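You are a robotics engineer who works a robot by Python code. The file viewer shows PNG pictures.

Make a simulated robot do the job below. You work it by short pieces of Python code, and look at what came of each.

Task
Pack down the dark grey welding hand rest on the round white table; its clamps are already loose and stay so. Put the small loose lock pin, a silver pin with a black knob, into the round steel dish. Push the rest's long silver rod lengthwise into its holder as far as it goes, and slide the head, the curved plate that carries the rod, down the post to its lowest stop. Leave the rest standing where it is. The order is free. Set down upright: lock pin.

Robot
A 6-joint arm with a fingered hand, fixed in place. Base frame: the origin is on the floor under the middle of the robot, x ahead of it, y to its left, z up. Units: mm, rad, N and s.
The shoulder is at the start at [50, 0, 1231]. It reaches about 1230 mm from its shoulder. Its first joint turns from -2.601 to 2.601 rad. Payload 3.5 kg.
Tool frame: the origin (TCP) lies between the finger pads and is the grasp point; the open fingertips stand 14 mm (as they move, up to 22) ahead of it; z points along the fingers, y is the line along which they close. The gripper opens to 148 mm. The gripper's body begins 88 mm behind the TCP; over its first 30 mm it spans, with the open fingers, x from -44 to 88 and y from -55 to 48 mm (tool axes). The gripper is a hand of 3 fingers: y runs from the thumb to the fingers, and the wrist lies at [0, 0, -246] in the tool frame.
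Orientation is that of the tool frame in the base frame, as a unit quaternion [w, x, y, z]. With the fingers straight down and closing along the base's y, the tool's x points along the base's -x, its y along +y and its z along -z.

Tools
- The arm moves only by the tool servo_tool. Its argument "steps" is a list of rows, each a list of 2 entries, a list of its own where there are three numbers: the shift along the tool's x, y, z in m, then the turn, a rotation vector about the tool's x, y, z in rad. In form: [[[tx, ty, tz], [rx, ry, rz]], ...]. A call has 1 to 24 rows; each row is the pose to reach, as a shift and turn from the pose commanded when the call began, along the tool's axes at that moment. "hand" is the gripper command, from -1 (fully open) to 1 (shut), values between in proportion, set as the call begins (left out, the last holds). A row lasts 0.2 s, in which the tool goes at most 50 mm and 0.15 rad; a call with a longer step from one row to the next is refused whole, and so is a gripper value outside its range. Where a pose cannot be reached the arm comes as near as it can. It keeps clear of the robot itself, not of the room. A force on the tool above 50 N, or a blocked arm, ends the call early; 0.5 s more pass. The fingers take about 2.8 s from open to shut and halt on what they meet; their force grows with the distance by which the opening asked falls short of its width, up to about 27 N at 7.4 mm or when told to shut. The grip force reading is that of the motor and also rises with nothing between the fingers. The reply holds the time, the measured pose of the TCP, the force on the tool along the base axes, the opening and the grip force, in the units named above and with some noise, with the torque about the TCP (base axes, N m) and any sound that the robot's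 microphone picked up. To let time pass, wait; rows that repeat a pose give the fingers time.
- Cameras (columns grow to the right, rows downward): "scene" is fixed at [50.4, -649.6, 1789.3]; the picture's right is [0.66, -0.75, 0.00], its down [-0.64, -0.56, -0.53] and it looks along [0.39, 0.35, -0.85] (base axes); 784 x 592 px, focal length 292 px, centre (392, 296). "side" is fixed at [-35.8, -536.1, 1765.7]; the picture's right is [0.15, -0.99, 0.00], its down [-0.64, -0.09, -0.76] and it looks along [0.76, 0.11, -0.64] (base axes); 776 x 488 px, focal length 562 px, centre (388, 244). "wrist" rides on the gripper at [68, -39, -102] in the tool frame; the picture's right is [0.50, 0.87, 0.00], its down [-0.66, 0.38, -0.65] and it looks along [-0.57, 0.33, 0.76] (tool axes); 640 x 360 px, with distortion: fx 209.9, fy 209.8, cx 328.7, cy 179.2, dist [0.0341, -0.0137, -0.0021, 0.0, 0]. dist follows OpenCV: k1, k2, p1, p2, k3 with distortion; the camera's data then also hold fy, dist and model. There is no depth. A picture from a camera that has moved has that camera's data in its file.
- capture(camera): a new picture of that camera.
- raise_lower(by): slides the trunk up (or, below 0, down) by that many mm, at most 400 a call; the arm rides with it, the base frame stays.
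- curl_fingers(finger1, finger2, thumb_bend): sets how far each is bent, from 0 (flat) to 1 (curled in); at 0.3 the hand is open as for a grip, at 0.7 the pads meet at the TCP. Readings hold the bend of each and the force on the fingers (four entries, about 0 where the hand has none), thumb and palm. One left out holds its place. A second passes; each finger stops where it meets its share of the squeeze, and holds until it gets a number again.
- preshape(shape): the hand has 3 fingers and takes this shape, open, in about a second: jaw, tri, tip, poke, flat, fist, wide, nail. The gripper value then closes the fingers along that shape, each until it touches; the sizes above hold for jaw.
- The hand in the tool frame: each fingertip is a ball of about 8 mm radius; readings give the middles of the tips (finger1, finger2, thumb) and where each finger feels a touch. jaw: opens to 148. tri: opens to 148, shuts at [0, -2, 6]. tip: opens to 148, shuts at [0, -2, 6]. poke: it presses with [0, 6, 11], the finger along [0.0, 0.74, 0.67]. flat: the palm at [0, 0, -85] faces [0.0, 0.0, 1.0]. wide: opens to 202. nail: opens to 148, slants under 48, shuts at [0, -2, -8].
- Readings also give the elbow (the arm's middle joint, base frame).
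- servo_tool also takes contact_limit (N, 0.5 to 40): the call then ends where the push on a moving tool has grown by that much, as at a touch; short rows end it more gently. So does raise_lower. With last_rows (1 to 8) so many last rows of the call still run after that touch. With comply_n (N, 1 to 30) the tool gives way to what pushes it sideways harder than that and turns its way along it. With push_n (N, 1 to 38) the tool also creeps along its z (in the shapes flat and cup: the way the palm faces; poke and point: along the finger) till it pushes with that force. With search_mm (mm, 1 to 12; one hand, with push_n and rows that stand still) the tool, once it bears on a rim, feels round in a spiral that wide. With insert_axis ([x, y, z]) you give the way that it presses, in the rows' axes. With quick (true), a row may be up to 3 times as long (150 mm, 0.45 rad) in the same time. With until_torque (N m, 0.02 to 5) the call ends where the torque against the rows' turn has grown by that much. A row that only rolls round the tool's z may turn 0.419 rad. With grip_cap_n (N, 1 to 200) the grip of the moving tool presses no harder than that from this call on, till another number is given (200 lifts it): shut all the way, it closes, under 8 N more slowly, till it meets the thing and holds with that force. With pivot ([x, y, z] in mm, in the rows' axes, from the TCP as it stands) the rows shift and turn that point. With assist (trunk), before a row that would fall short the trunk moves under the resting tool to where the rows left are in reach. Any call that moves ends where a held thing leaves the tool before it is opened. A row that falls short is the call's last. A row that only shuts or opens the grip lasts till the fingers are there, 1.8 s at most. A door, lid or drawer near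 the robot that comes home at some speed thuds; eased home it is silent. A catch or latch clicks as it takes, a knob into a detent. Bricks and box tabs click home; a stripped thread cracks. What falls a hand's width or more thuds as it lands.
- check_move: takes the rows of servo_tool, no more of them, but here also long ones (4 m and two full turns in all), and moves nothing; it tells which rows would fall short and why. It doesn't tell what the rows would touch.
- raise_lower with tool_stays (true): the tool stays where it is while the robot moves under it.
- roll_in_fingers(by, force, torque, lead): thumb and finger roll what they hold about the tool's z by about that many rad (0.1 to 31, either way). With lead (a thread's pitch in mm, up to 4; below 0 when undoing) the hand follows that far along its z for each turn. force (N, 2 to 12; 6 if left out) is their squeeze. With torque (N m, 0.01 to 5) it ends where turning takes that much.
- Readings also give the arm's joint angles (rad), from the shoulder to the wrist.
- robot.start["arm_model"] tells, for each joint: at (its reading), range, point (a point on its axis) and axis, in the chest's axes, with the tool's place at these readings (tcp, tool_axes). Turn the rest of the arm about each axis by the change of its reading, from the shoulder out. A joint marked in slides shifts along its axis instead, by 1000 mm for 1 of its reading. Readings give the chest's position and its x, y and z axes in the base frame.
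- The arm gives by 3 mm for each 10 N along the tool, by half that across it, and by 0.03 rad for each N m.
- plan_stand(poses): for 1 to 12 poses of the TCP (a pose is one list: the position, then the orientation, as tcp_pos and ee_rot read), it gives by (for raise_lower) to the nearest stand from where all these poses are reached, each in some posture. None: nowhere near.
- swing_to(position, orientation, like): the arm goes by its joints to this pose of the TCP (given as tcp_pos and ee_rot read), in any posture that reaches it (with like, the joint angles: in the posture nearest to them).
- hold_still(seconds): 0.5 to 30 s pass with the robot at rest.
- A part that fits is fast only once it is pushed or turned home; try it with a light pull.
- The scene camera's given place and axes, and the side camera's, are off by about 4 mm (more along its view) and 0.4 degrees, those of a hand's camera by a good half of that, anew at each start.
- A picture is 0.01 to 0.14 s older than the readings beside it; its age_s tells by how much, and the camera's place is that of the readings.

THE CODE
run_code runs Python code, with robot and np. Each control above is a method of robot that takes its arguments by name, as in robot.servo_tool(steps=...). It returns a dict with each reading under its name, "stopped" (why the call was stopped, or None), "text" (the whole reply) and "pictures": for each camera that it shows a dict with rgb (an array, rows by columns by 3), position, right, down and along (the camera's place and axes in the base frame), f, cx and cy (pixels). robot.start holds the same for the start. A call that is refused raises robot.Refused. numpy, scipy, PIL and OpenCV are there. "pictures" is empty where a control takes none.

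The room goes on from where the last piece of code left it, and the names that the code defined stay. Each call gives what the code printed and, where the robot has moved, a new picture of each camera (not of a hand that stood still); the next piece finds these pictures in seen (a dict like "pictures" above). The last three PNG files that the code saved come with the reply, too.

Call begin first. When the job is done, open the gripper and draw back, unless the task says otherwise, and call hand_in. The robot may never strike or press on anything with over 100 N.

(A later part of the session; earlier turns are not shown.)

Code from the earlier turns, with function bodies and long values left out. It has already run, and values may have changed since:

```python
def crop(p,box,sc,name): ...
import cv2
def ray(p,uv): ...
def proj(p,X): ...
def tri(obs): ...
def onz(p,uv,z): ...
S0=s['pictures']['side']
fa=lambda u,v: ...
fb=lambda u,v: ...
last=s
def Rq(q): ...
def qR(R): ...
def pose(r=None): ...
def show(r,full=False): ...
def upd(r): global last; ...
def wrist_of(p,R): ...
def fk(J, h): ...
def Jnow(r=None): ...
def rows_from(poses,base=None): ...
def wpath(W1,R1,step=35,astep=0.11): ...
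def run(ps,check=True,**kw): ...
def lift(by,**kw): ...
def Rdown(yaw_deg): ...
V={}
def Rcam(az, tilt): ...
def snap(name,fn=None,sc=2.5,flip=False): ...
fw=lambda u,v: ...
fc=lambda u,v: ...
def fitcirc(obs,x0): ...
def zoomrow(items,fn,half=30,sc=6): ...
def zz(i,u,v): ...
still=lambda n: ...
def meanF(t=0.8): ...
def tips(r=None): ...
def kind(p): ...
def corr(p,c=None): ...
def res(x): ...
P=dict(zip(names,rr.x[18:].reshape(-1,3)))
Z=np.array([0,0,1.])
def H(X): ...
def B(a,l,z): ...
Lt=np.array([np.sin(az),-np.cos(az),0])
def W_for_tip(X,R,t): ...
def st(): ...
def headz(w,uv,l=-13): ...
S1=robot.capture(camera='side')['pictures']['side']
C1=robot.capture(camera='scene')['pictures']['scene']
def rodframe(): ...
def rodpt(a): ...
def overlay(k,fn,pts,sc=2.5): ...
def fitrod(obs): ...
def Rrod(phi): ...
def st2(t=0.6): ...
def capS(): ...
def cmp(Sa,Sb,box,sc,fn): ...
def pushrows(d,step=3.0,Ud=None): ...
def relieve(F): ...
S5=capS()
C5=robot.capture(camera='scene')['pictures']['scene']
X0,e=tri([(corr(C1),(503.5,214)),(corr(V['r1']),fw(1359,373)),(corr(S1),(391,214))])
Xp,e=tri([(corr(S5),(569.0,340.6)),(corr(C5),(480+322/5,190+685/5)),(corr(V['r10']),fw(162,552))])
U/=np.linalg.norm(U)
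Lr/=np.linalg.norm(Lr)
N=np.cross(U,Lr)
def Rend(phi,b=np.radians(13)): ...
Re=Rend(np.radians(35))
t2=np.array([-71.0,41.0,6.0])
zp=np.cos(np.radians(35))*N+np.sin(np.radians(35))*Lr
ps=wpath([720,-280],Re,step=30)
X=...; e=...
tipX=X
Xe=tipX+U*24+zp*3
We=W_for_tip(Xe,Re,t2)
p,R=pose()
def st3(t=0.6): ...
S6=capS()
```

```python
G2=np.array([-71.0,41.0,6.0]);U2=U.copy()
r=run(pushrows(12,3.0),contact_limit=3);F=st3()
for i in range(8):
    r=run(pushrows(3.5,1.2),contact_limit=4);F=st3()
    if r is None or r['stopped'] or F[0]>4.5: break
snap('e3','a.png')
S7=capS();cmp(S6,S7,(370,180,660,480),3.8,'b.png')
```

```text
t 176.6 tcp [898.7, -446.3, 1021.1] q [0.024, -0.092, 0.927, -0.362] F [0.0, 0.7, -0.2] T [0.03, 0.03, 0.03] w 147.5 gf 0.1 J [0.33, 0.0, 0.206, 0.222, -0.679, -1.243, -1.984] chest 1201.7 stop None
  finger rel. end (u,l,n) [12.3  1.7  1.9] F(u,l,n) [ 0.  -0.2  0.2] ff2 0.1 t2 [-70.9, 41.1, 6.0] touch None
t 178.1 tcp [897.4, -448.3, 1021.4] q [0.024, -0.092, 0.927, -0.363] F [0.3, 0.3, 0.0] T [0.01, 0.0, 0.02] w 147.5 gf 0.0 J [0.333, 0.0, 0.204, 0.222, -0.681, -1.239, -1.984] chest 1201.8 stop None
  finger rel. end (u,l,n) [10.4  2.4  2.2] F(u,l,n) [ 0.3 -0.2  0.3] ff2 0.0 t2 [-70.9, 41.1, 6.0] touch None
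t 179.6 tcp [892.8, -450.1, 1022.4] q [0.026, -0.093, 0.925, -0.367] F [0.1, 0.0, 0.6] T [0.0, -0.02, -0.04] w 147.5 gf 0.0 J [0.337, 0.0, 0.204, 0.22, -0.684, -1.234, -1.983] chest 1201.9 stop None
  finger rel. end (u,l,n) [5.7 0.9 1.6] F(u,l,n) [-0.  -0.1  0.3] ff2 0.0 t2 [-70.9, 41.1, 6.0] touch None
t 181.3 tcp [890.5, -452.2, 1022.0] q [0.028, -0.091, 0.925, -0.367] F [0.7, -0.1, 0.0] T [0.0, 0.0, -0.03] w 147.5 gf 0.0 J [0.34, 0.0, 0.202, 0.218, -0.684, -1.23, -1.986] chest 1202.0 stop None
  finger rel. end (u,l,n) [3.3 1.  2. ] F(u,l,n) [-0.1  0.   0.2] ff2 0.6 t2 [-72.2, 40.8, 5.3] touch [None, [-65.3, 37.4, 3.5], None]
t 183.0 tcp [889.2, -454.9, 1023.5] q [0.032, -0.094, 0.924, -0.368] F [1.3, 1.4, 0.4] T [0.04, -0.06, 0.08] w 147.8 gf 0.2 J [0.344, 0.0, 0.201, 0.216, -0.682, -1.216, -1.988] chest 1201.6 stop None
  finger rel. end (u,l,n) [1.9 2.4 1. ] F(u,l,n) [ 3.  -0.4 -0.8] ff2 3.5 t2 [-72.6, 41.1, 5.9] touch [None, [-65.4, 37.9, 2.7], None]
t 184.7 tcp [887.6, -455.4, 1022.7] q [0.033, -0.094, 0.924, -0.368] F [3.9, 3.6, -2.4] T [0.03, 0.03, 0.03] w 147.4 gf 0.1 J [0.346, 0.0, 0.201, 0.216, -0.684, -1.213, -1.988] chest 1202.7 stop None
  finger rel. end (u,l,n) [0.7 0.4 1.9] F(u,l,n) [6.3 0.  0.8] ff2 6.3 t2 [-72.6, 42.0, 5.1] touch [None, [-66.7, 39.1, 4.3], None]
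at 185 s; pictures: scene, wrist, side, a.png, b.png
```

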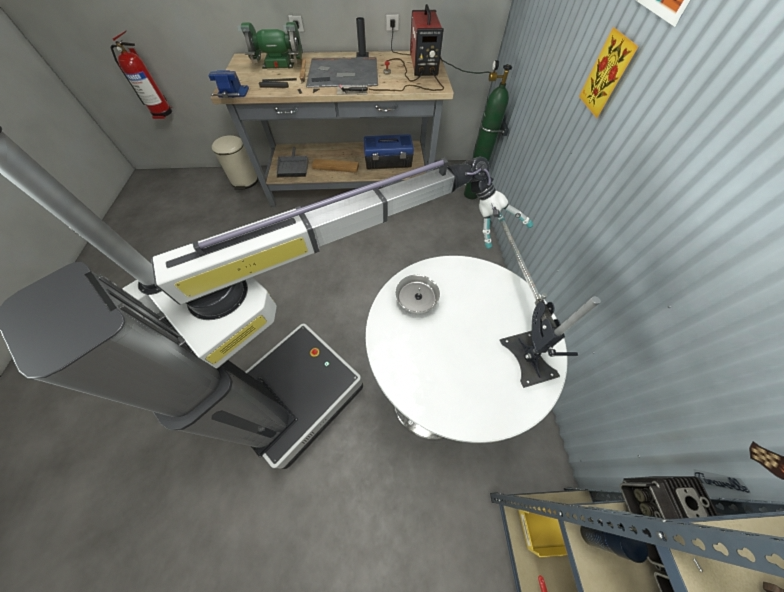

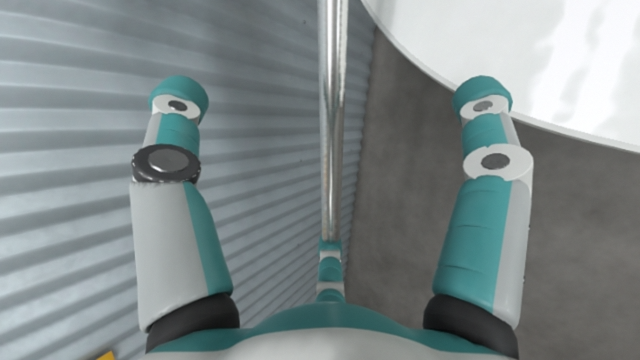

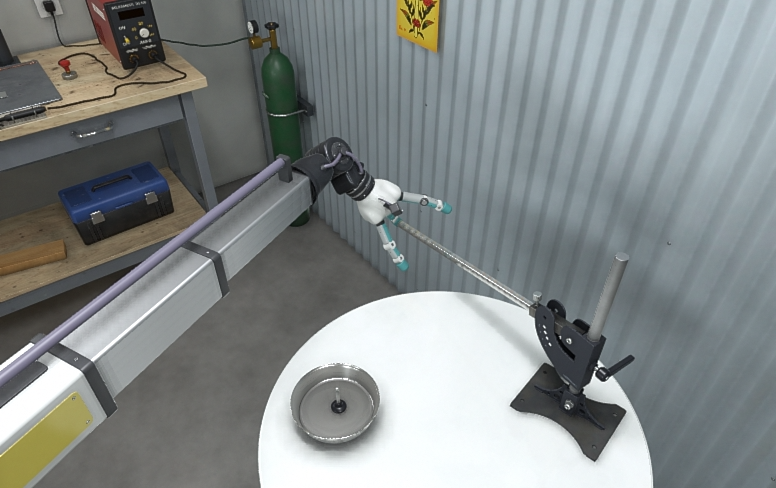

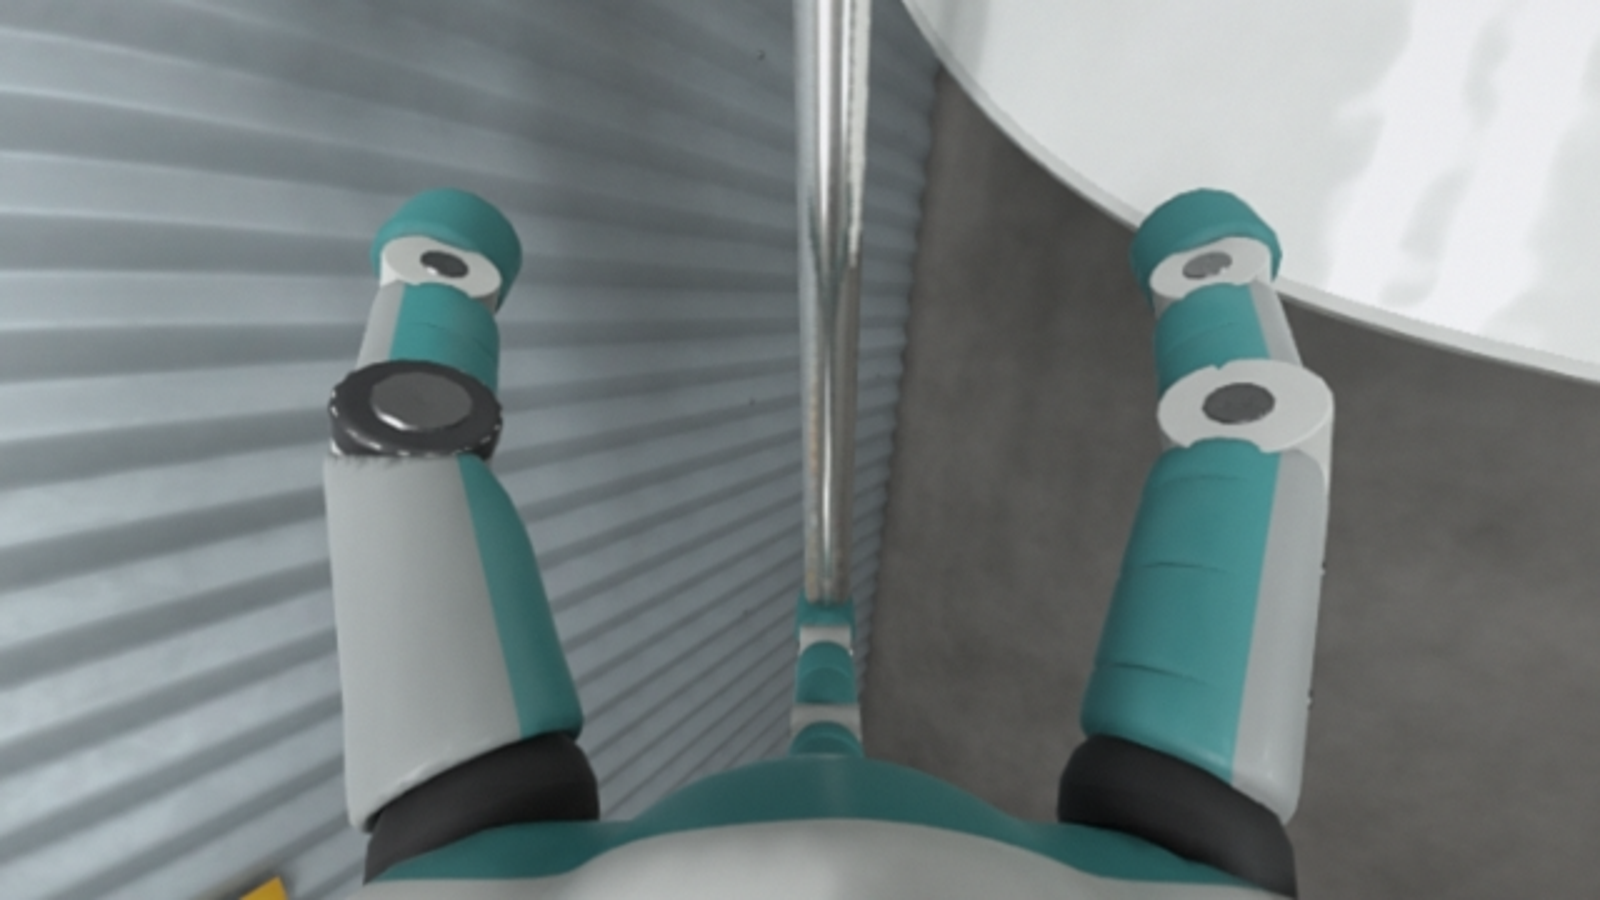

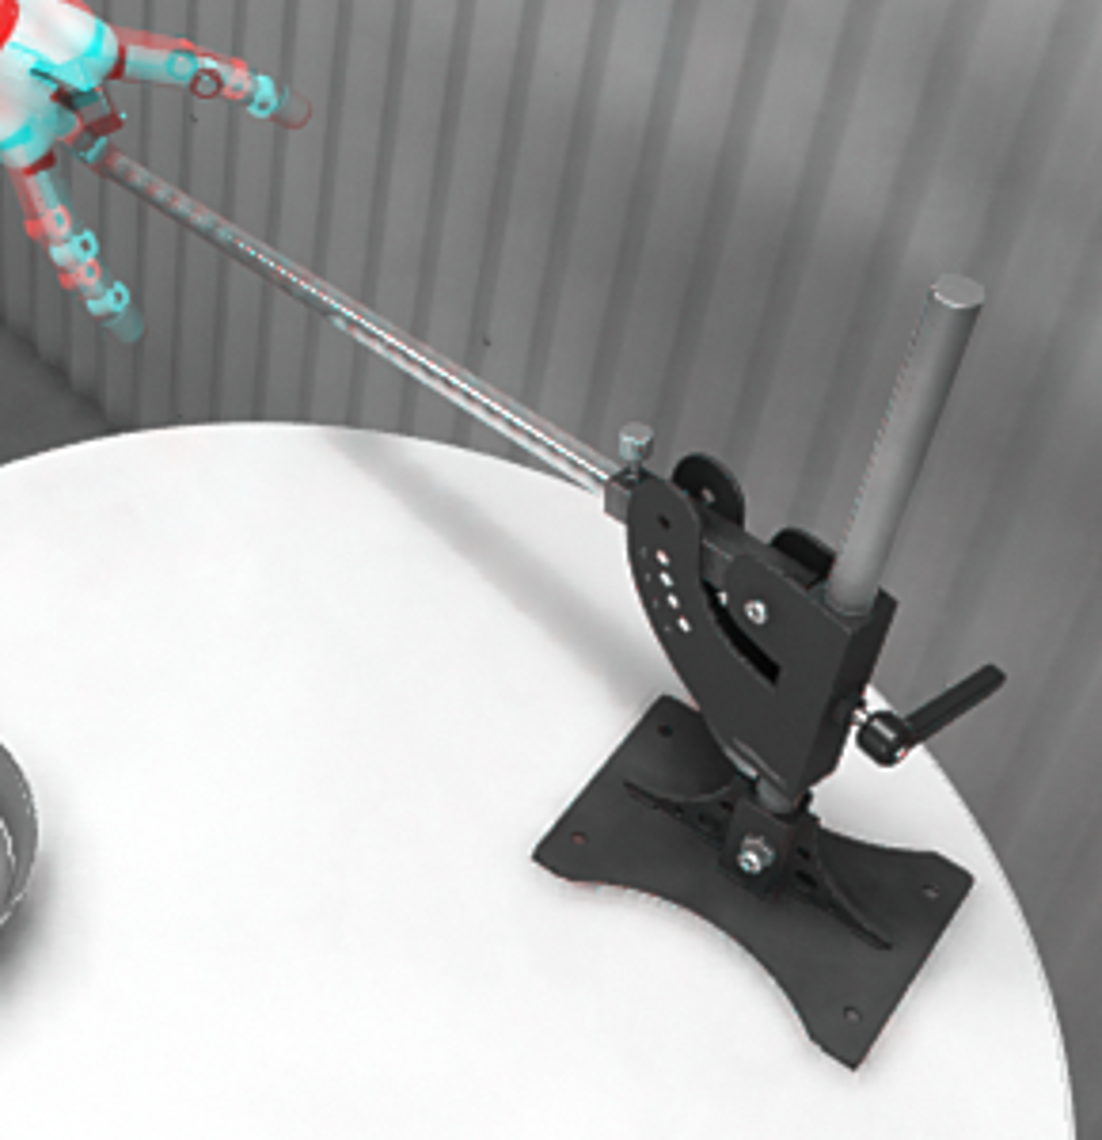

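```python
def shift(Sa,Sb,box):
    a=cv2.cvtColor(Sa['rgb'],cv2.COLOR_RGB2GRAY)[box[1]:box[3],box[0]:box[2]].astype(np.float32)
    b=cv2.cvtColor(Sb['rgb'],cv2.COLOR_RGB2GRAY)[box[1]:box[3],box[0]:box[2]].astype(np.float32)
    M=np.eye(2,3,dtype=np.float32)
    _,M=cv2.findTransformECC(a,b,M,cv2.MOTION_TRANSLATION,(3,100,1e-6),None,3)
    return np.round(M[:,2].astype(float),2).tolist()
bx=(570,405,632,465);bp=(608,248,636,272)
for i in range(3):
    r=run(pushrows(3.0,1.0),contact_limit=6);F=st3()
    Sx=capS();sb=shift(S6,Sx,bx);print('base px',sb,'post px',shift(S6,Sx,bp))
    if r is None or F[0]>11 or np.hypot(*sb)>0.8: break
cmp(S6,Sx,(370,180,660,480),3.8,'b.png')
```

```text
t 186.4 tcp [886.2, -458.3, 1024.0] q [0.031, -0.095, 0.925, -0.367] F [3.6, 4.2, -2.6] T [0.02, 0.08, 0.06] w 147.9 gf 0.1 J [0.349, 0.0, 0.199, 0.216, -0.679, -1.211, -1.995] chest 1202.4 stop None
  finger rel. end (u,l,n) [-8.8  2.5  2.8] F(u,l,n) [5.1 0.3 2. ] ff2 5.0 t2 [-68.1, 40.0, 7.6] touch [None, [-63.4, 37.5, 8.3], None]
Traceback (most recent call last):
  File "code41", line 11, in <module>
    Sx=capS();sb=shift(S6,Sx,bx);print('base px',sb,'post px',shift(S6,Sx,bp))
                                                              ~~~~~^^^^^^^^^^
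  File "code41", line 6, in shift
    _,M=cv2.findTransformECC(a,b,M,cv2.MOTION_TRANSLATION,(3,100,1e-6),None,3)
        ~~~~~~~~~~~~~~~~~~~~^^^^^^^^^^^^^^^^^^^^^^^^^^^^^^^^^^^^^^^^^^^^^^^^^^
cv2.error: OpenCV(4.12.0) /io/opencv/modules/video/src/ecc.cpp:589: error: (-7:Iterations do not converge) The algorithm stopped before its convergence. The correlation is going to be minimized. Images may be uncorrelated or non-overlapped in function 'findTransformECC'
at 187 s; pictures: scene, wrist, side
```

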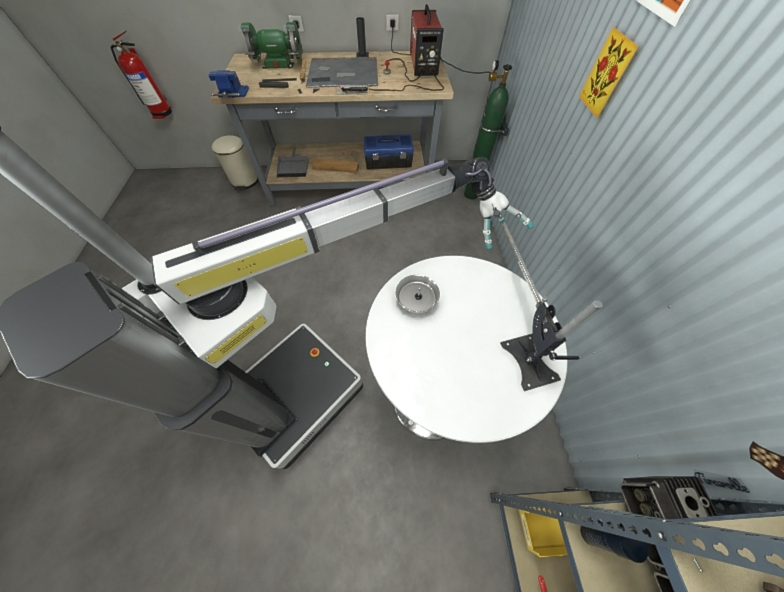

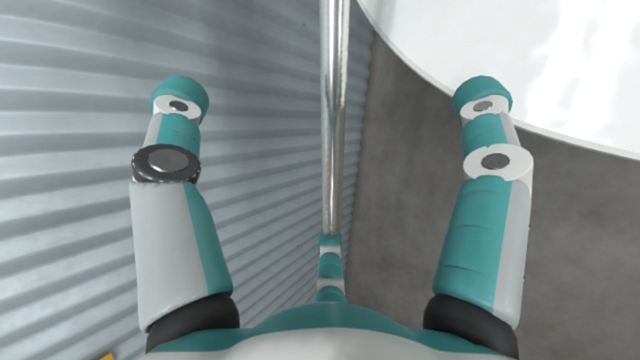

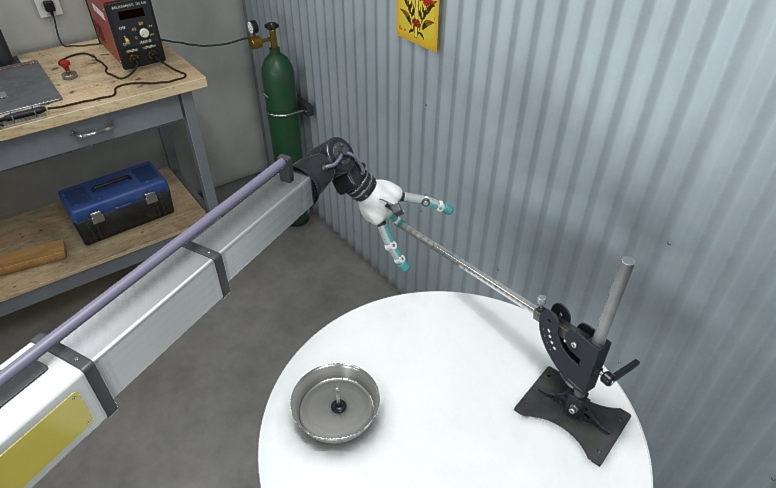

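```python
r=run(pushrows(-30,3.0));F=st3()
snap('e4')
lift(120)
r=run(wpath([720,-280],pose()[1]))
r=run(wpath([560,-390],Rcam(-45,30)));print(H(tips()))
snap('f1','a.png')
S8=capS();C8=robot.capture(camera='scene')['pictures']['scene']
crop(S8,(370,130,690,480),3.5,'b.png')
cmp(S0,S8,(370,180,660,480),3.8,'c.png')
```

```text
t 189.6 tcp [904.9, -439.6, 1019.3] q [0.021, -0.094, 0.93, -0.356] F [0.6, -1.1, 0.4] T [0.0, 0.03, -0.02] w 147.8 gf 0.1 J [0.325, 0.0, 0.209, 0.225, -0.668, -1.255, -1.988] chest 1202.7 stop None
  finger rel. end (u,l,n) [22.   0.9  1.8] F(u,l,n) [-0.3  0.2  0.3] ff2 0.1 t2 [-71.3, 40.4, 5.9] touch None
t 192.1 tcp [906.3, -439.3, 1138.3] q [0.021, -0.095, 0.929, -0.356] F [0.7, -0.1, 0.1] T [-0.01, -0.01, 0.03] w 147.8 gf 0.1 J [0.323, 0.0, 0.209, 0.225, -0.668, -1.255, -1.988] chest 1323.0 stop None
t 193.5 tcp [745.0, -442.7, 1139.6] q [0.023, -0.096, 0.929, -0.356] F [-0.6, -0.3, -0.1] T [0.06, 0.02, 0.02] w 147.8 gf 0.1 J [0.396, 0.0, 0.134, 0.15, -0.648, -1.208, -2.049] chest 1323.0 stop None
t 197.0 tcp [648.5, -475.6, 1109.7] q [0.258, 0.59, 0.764, -0.035] F [0.6, 0.1, 0.2] T [0.01, -0.03, -0.01] w 147.8 gf 0.1 J [0.649, 0.0, 0.094, 0.108, -0.082, -1.051, -0.885] chest 1320.8 stop None
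[[ 312.8 -199.9 1083.9]
 [ 248.2  -89.8 1145.8]
 [ 171.  -191.7 1083. ]]
at 197 s; pictures: scene, wrist, side, a.png, b.png, c.png
```

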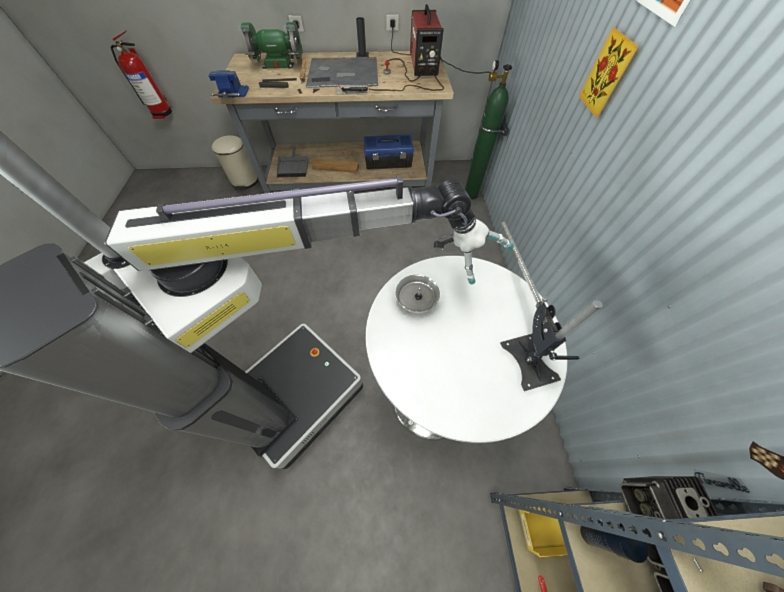

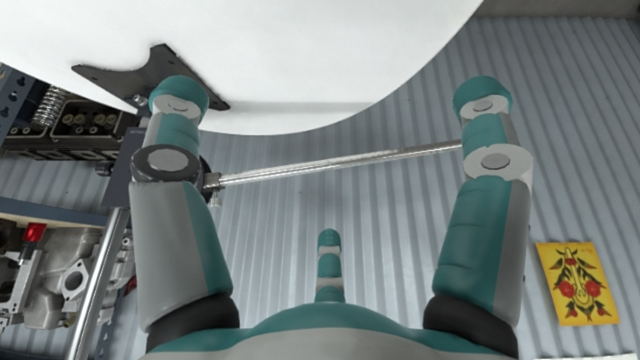

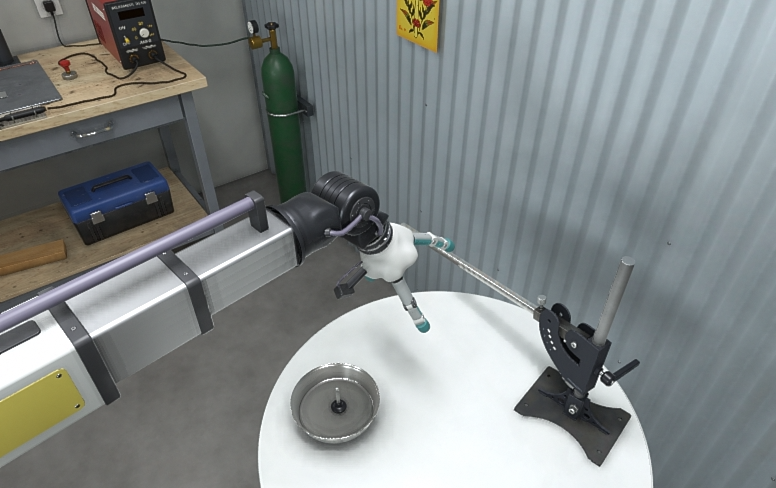

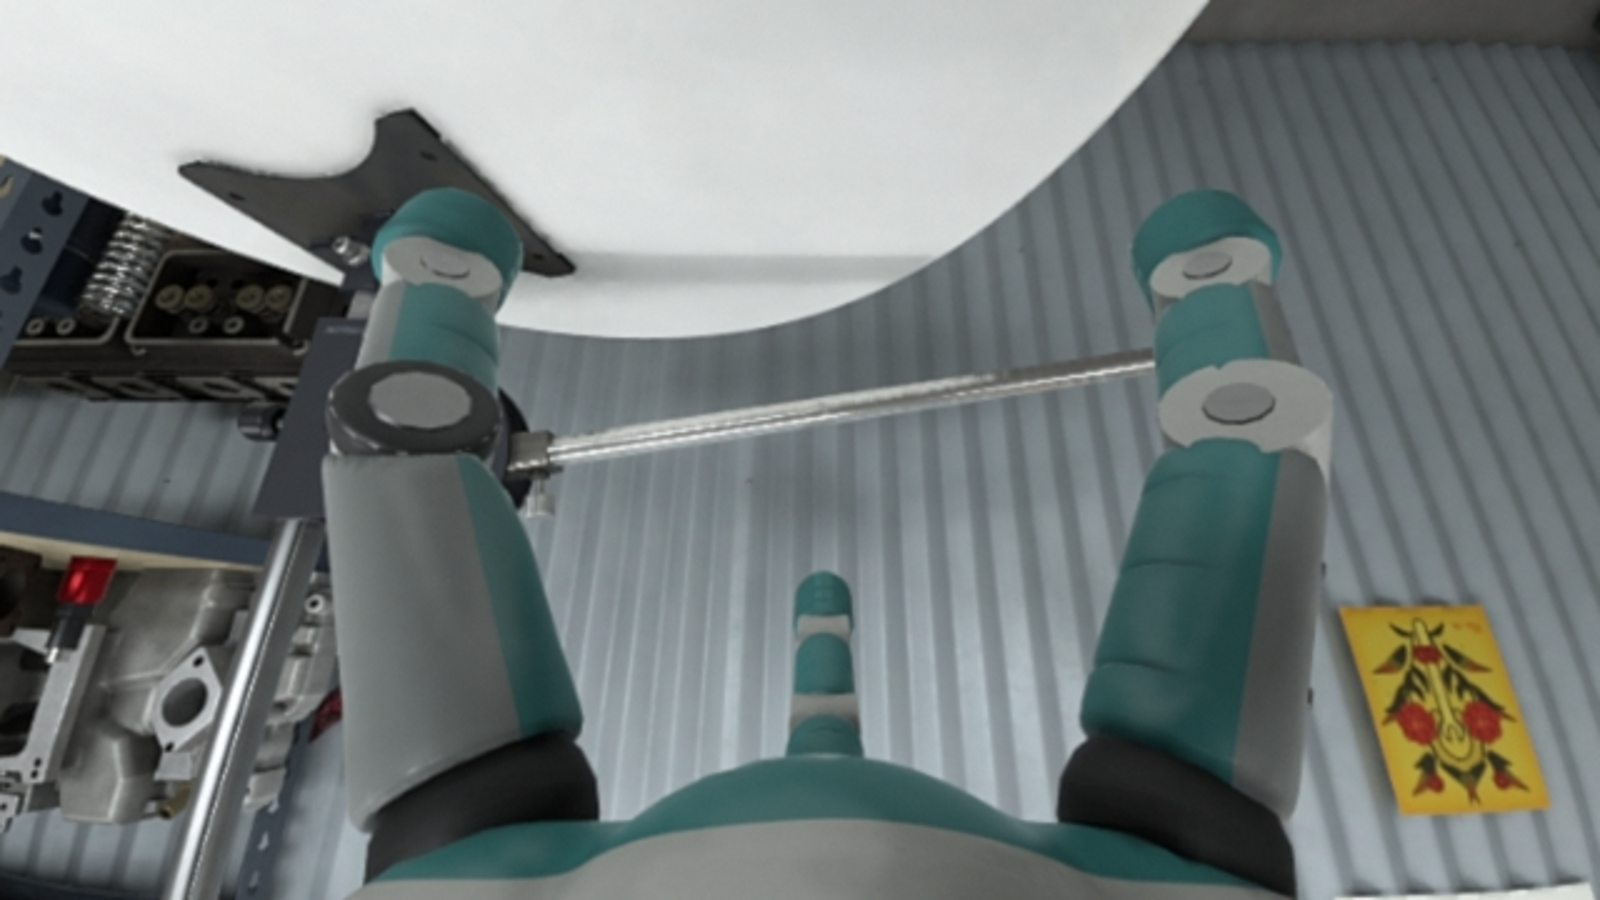

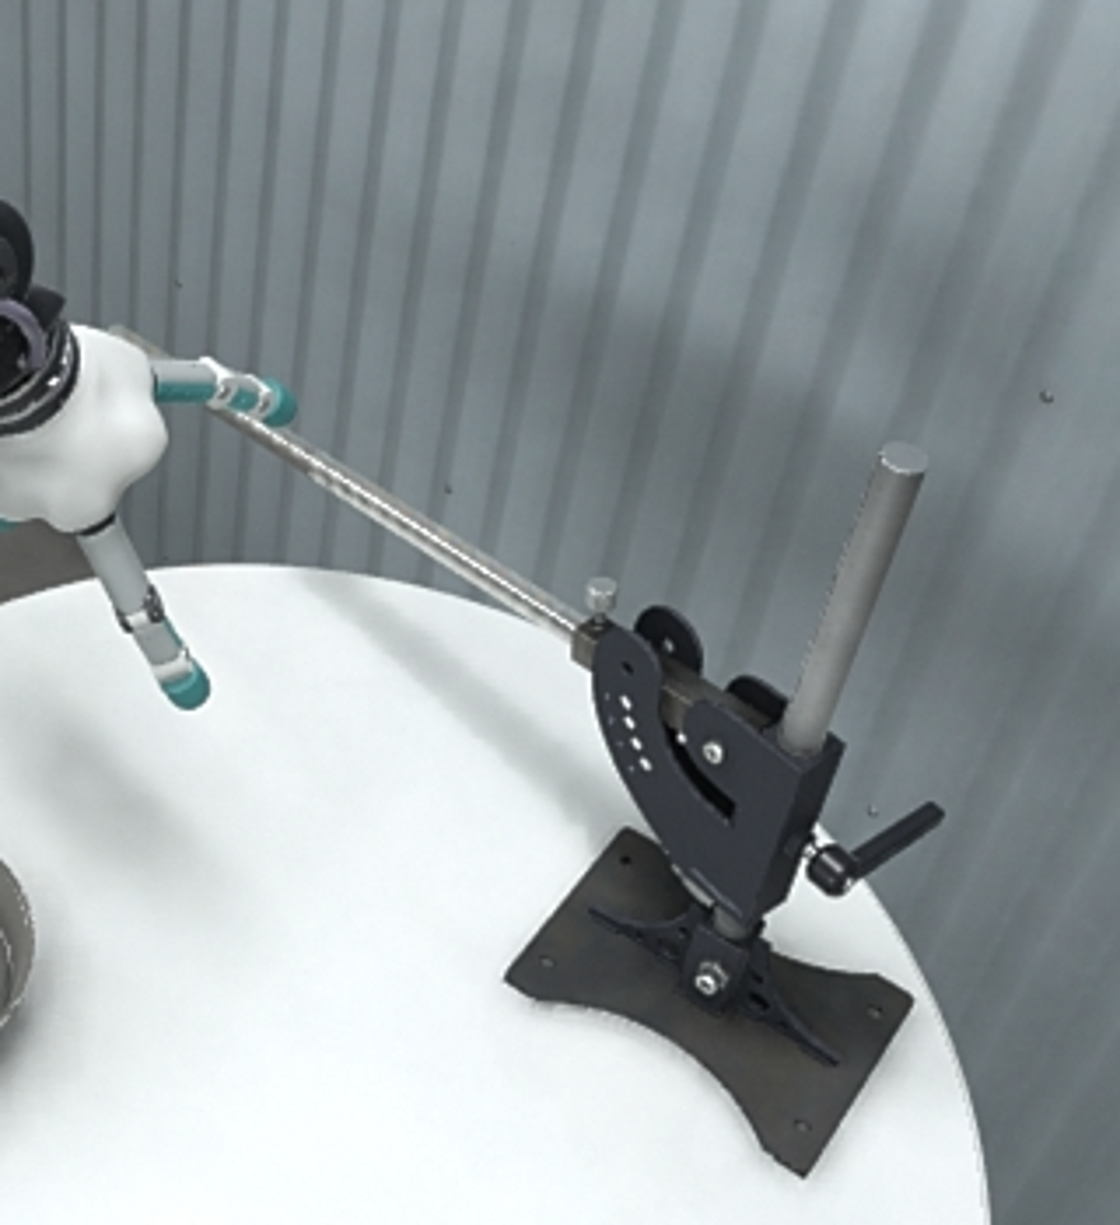

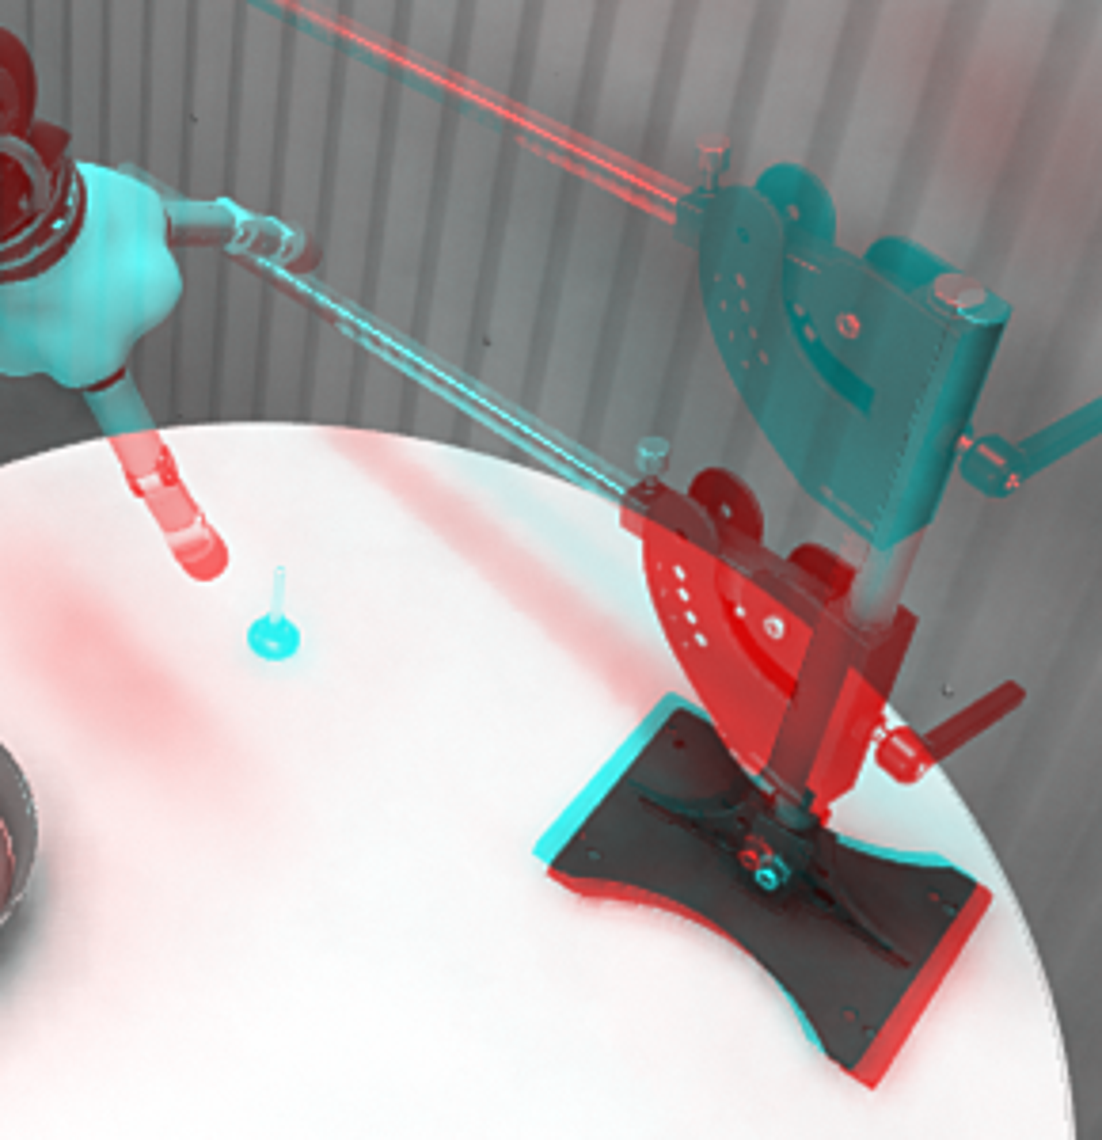

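```python
r=run(wpath([450,-400],Rcam(-45,30)))
r=run(wpath([400,-480],Rcam(-42,35)));print(H(tips()))
lift(-25)
snap('f2','a.png')
S9=capS();C9=robot.capture(camera='scene')['pictures']['scene']
crop(S9,(370,190,690,480),3.5,'b.png')
crop(C9,(480,190,620,400),5,'c.png')
for nm,a,b in [('c1',(493,960),(504,978)),('c2',(785,1158),(805,1177)),('c3',(620,813),(628,828)),('c4',(900,990),(914,1001))]:
    print(nm,H(onz(corr(S8),fa(*b),917))-H(onz(corr(S0),fa(*a),917)))
```

```text
t 198.4 tcp [536.5, -487.8, 1110.0] q [0.257, 0.589, 0.766, -0.036] F [-0.3, 0.0, 0.6] T [0.0, 0.01, -0.01] w 147.8 gf 0.1 J [0.785, 0.0, 0.056, 0.07, -0.003, -1.045, -1.044] chest 1320.8 stop None
t 199.5 tcp [504.6, -573.5, 1120.9] q [0.298, 0.562, 0.771, -0.03] F [-0.4, -0.8, -0.5] T [0.04, 0.02, -0.03] w 147.8 gf 0.1 J [0.941, 0.0, 0.07, 0.084, 0.147, -0.979, -1.299] chest 1323.2 stop None
[[ 138.2 -222.1 1092.8]
 [  79.  -113.8 1162.9]
 [  -2.9 -205.8 1091.4]]
t 200.3 tcp [504.5, -573.3, 1096.2] q [0.298, 0.563, 0.771, -0.031] F [0.3, -0.4, 0.2] T [0.0, -0.02, 0.02] w 147.8 gf 0.0 J [0.941, 0.0, 0.07, 0.084, 0.145, -0.979, -1.297] chest 1296.1 stop None
c1 [-10.7  -2.4   0. ]
c2 [-11.2   0.6   0. ]
c3 [-9.4 -3.5  0. ]
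c4 [-7.8  0.8  0. ]
at 200 s; pictures: scene, wrist, side, a.png, b.png, c.png
```

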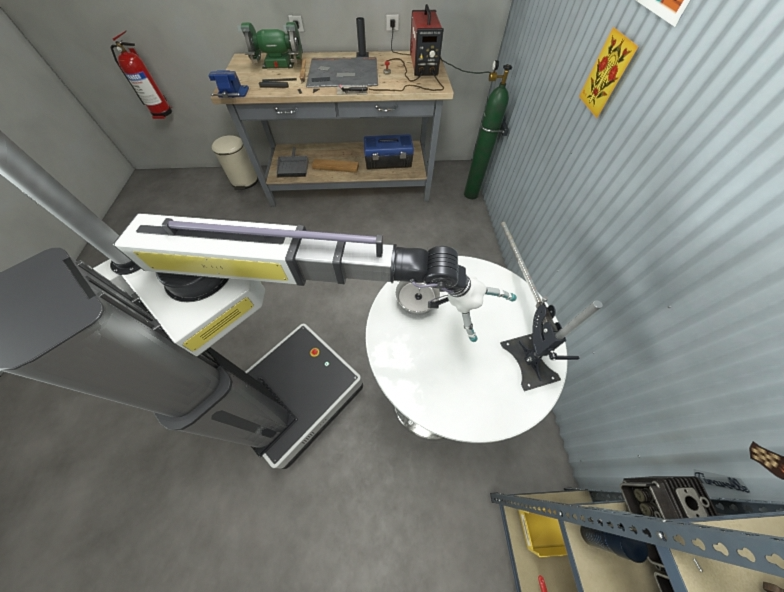

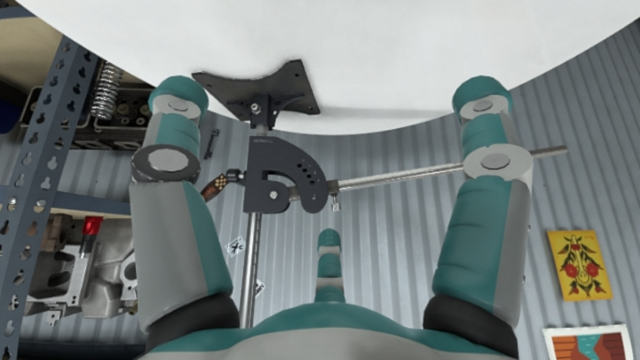

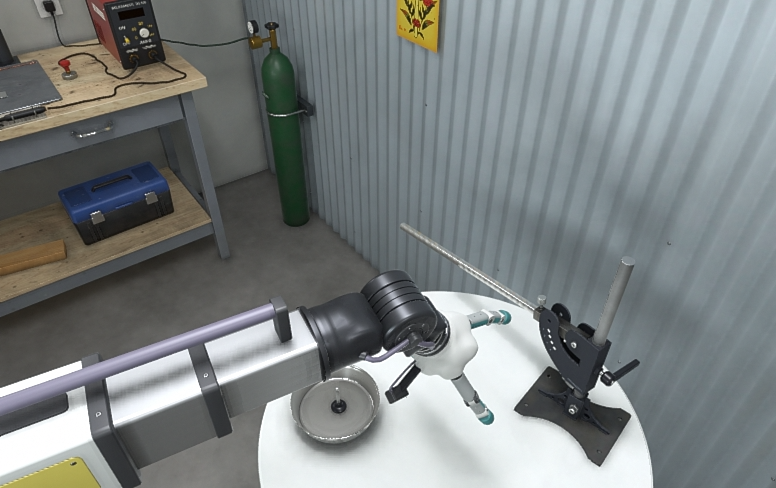

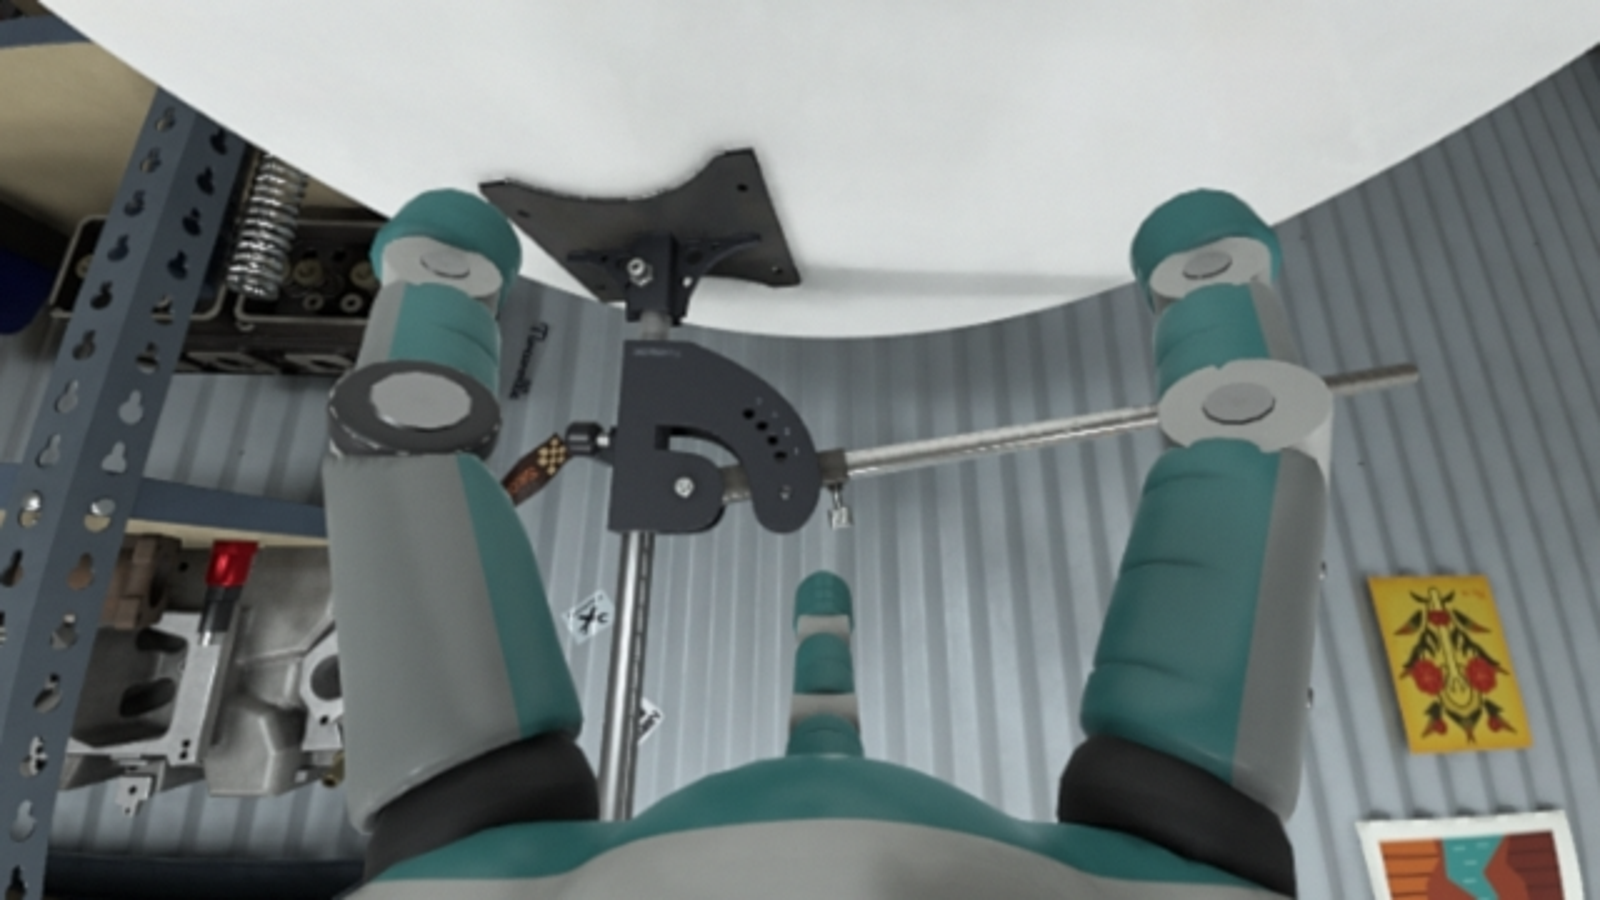

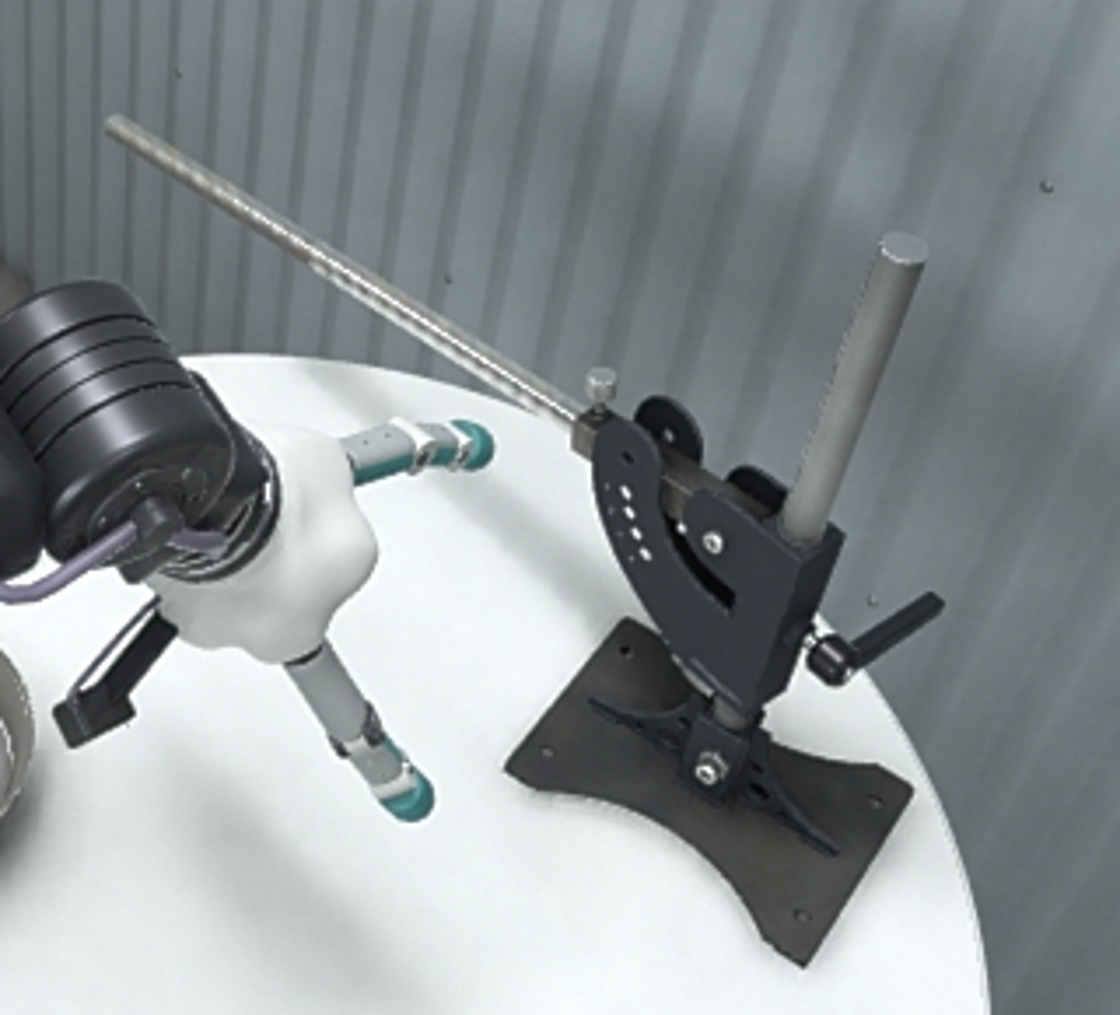

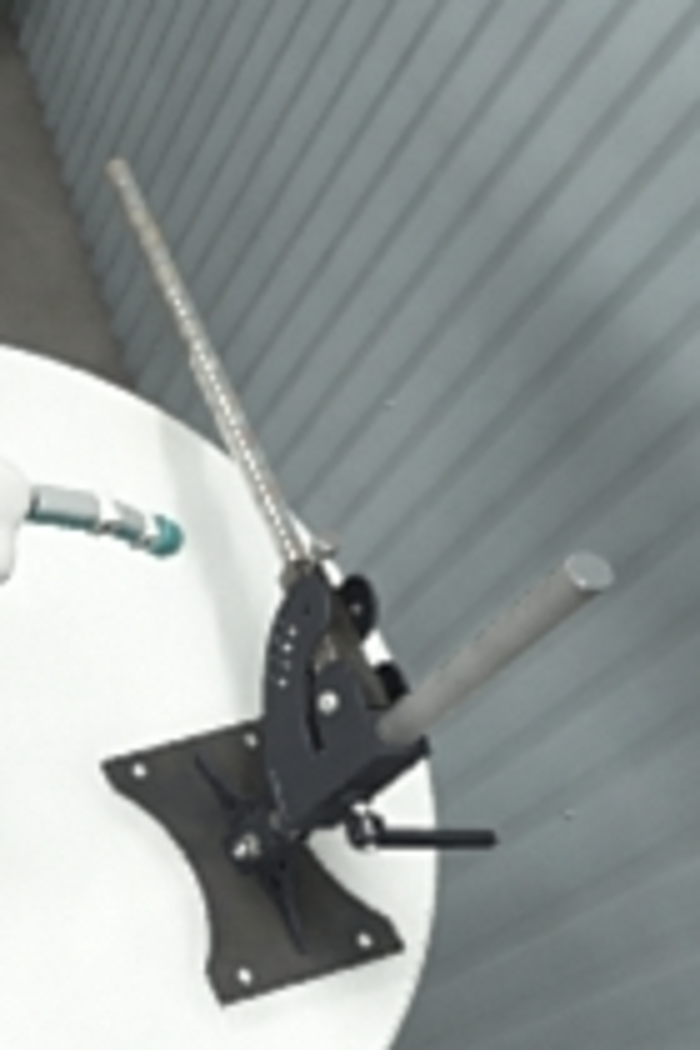

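```python
fs=lambda u,v:(370+u/3.5,190+v/3.5);fcx=lambda u,v:(480+u/5,190+v/5)
Xt,e=tri([(corr(S9),fs(112,125)),(corr(C9),fcx(116,162)),(corr(V['f2']),fw(1417,372))]);print('tip',H(Xt),e)
Xp,e=tri([(corr(S9),fs(712,541)),(corr(C9),fcx(328,701)),(corr(V['f2']),fw(684,488))]);print('pivot',H(Xp),e)
print('tip to pivot',np.linalg.norm(Xt-(Xp+Lt*17)))
print('bottom',headz(V['f2'],fw(655,340),-14),'socket',headz(V['f2'],fw(655,311),-14))
lift(120)
r=run(wpath([560,-300],Rcam(-60,0)))
r=run(wpath([620,-170],Rcam(-100,0)))
r=upd(robot.hold_still(seconds=3))
snap('f3','a.png')
S10=capS();crop(S10,(270,340,410,460),7,'b.png')
print(shift(S9,S10,(530,290,645,400)))
```

```text
tip [504.3 -10.3 989.2] [array([-0. , -0.7]), array([-0.2,  0.3]), array([-0.3, -0. ])]
pivot [  14.8  -18.3 1081.8] [array([0.4, 0.6]), array([-0.1,  0.2]), array([1. , 0.7])]
tip to pivot 498.3250469984526
bottom [ -9.  -14.  992.6] socket [-10.3 -14.  973.9]
t 202.2 tcp [505.3, -572.1, 1215.2] q [0.298, 0.563, 0.771, -0.031] F [-0.3, 0.3, 0.7] T [-0.01, 0.0, 0.0] w 147.8 gf 0.0 J [0.939, 0.0, 0.07, 0.084, 0.143, -0.979, -1.295] chest 1417.4 stop None
t 204.5 tcp [557.2, -299.1, 1171.5] q [-0.002, 0.704, 0.71, 0.002] F [0.0, -0.6, 0.1] T [0.02, -0.04, 0.01] w 147.8 gf 0.0 J [0.536, 0.0, 0.068, 0.082, 0.003, -1.574, -0.543] chest 1417.4 stop None
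t 206.4 tcp [621.6, -171.8, 1171.4] q [0.002, 0.907, 0.42, -0.003] F [0.3, -0.3, -0.4] T [0.01, -0.02, 0.01] w 147.8 gf 0.1 J [0.29, 0.0, 0.072, 0.084, -0.005, -1.574, 0.412] chest 1417.5 stop None
[-0.01, -0.01]
at 209 s; pictures: scene, wrist, side, a.png, b.png
```

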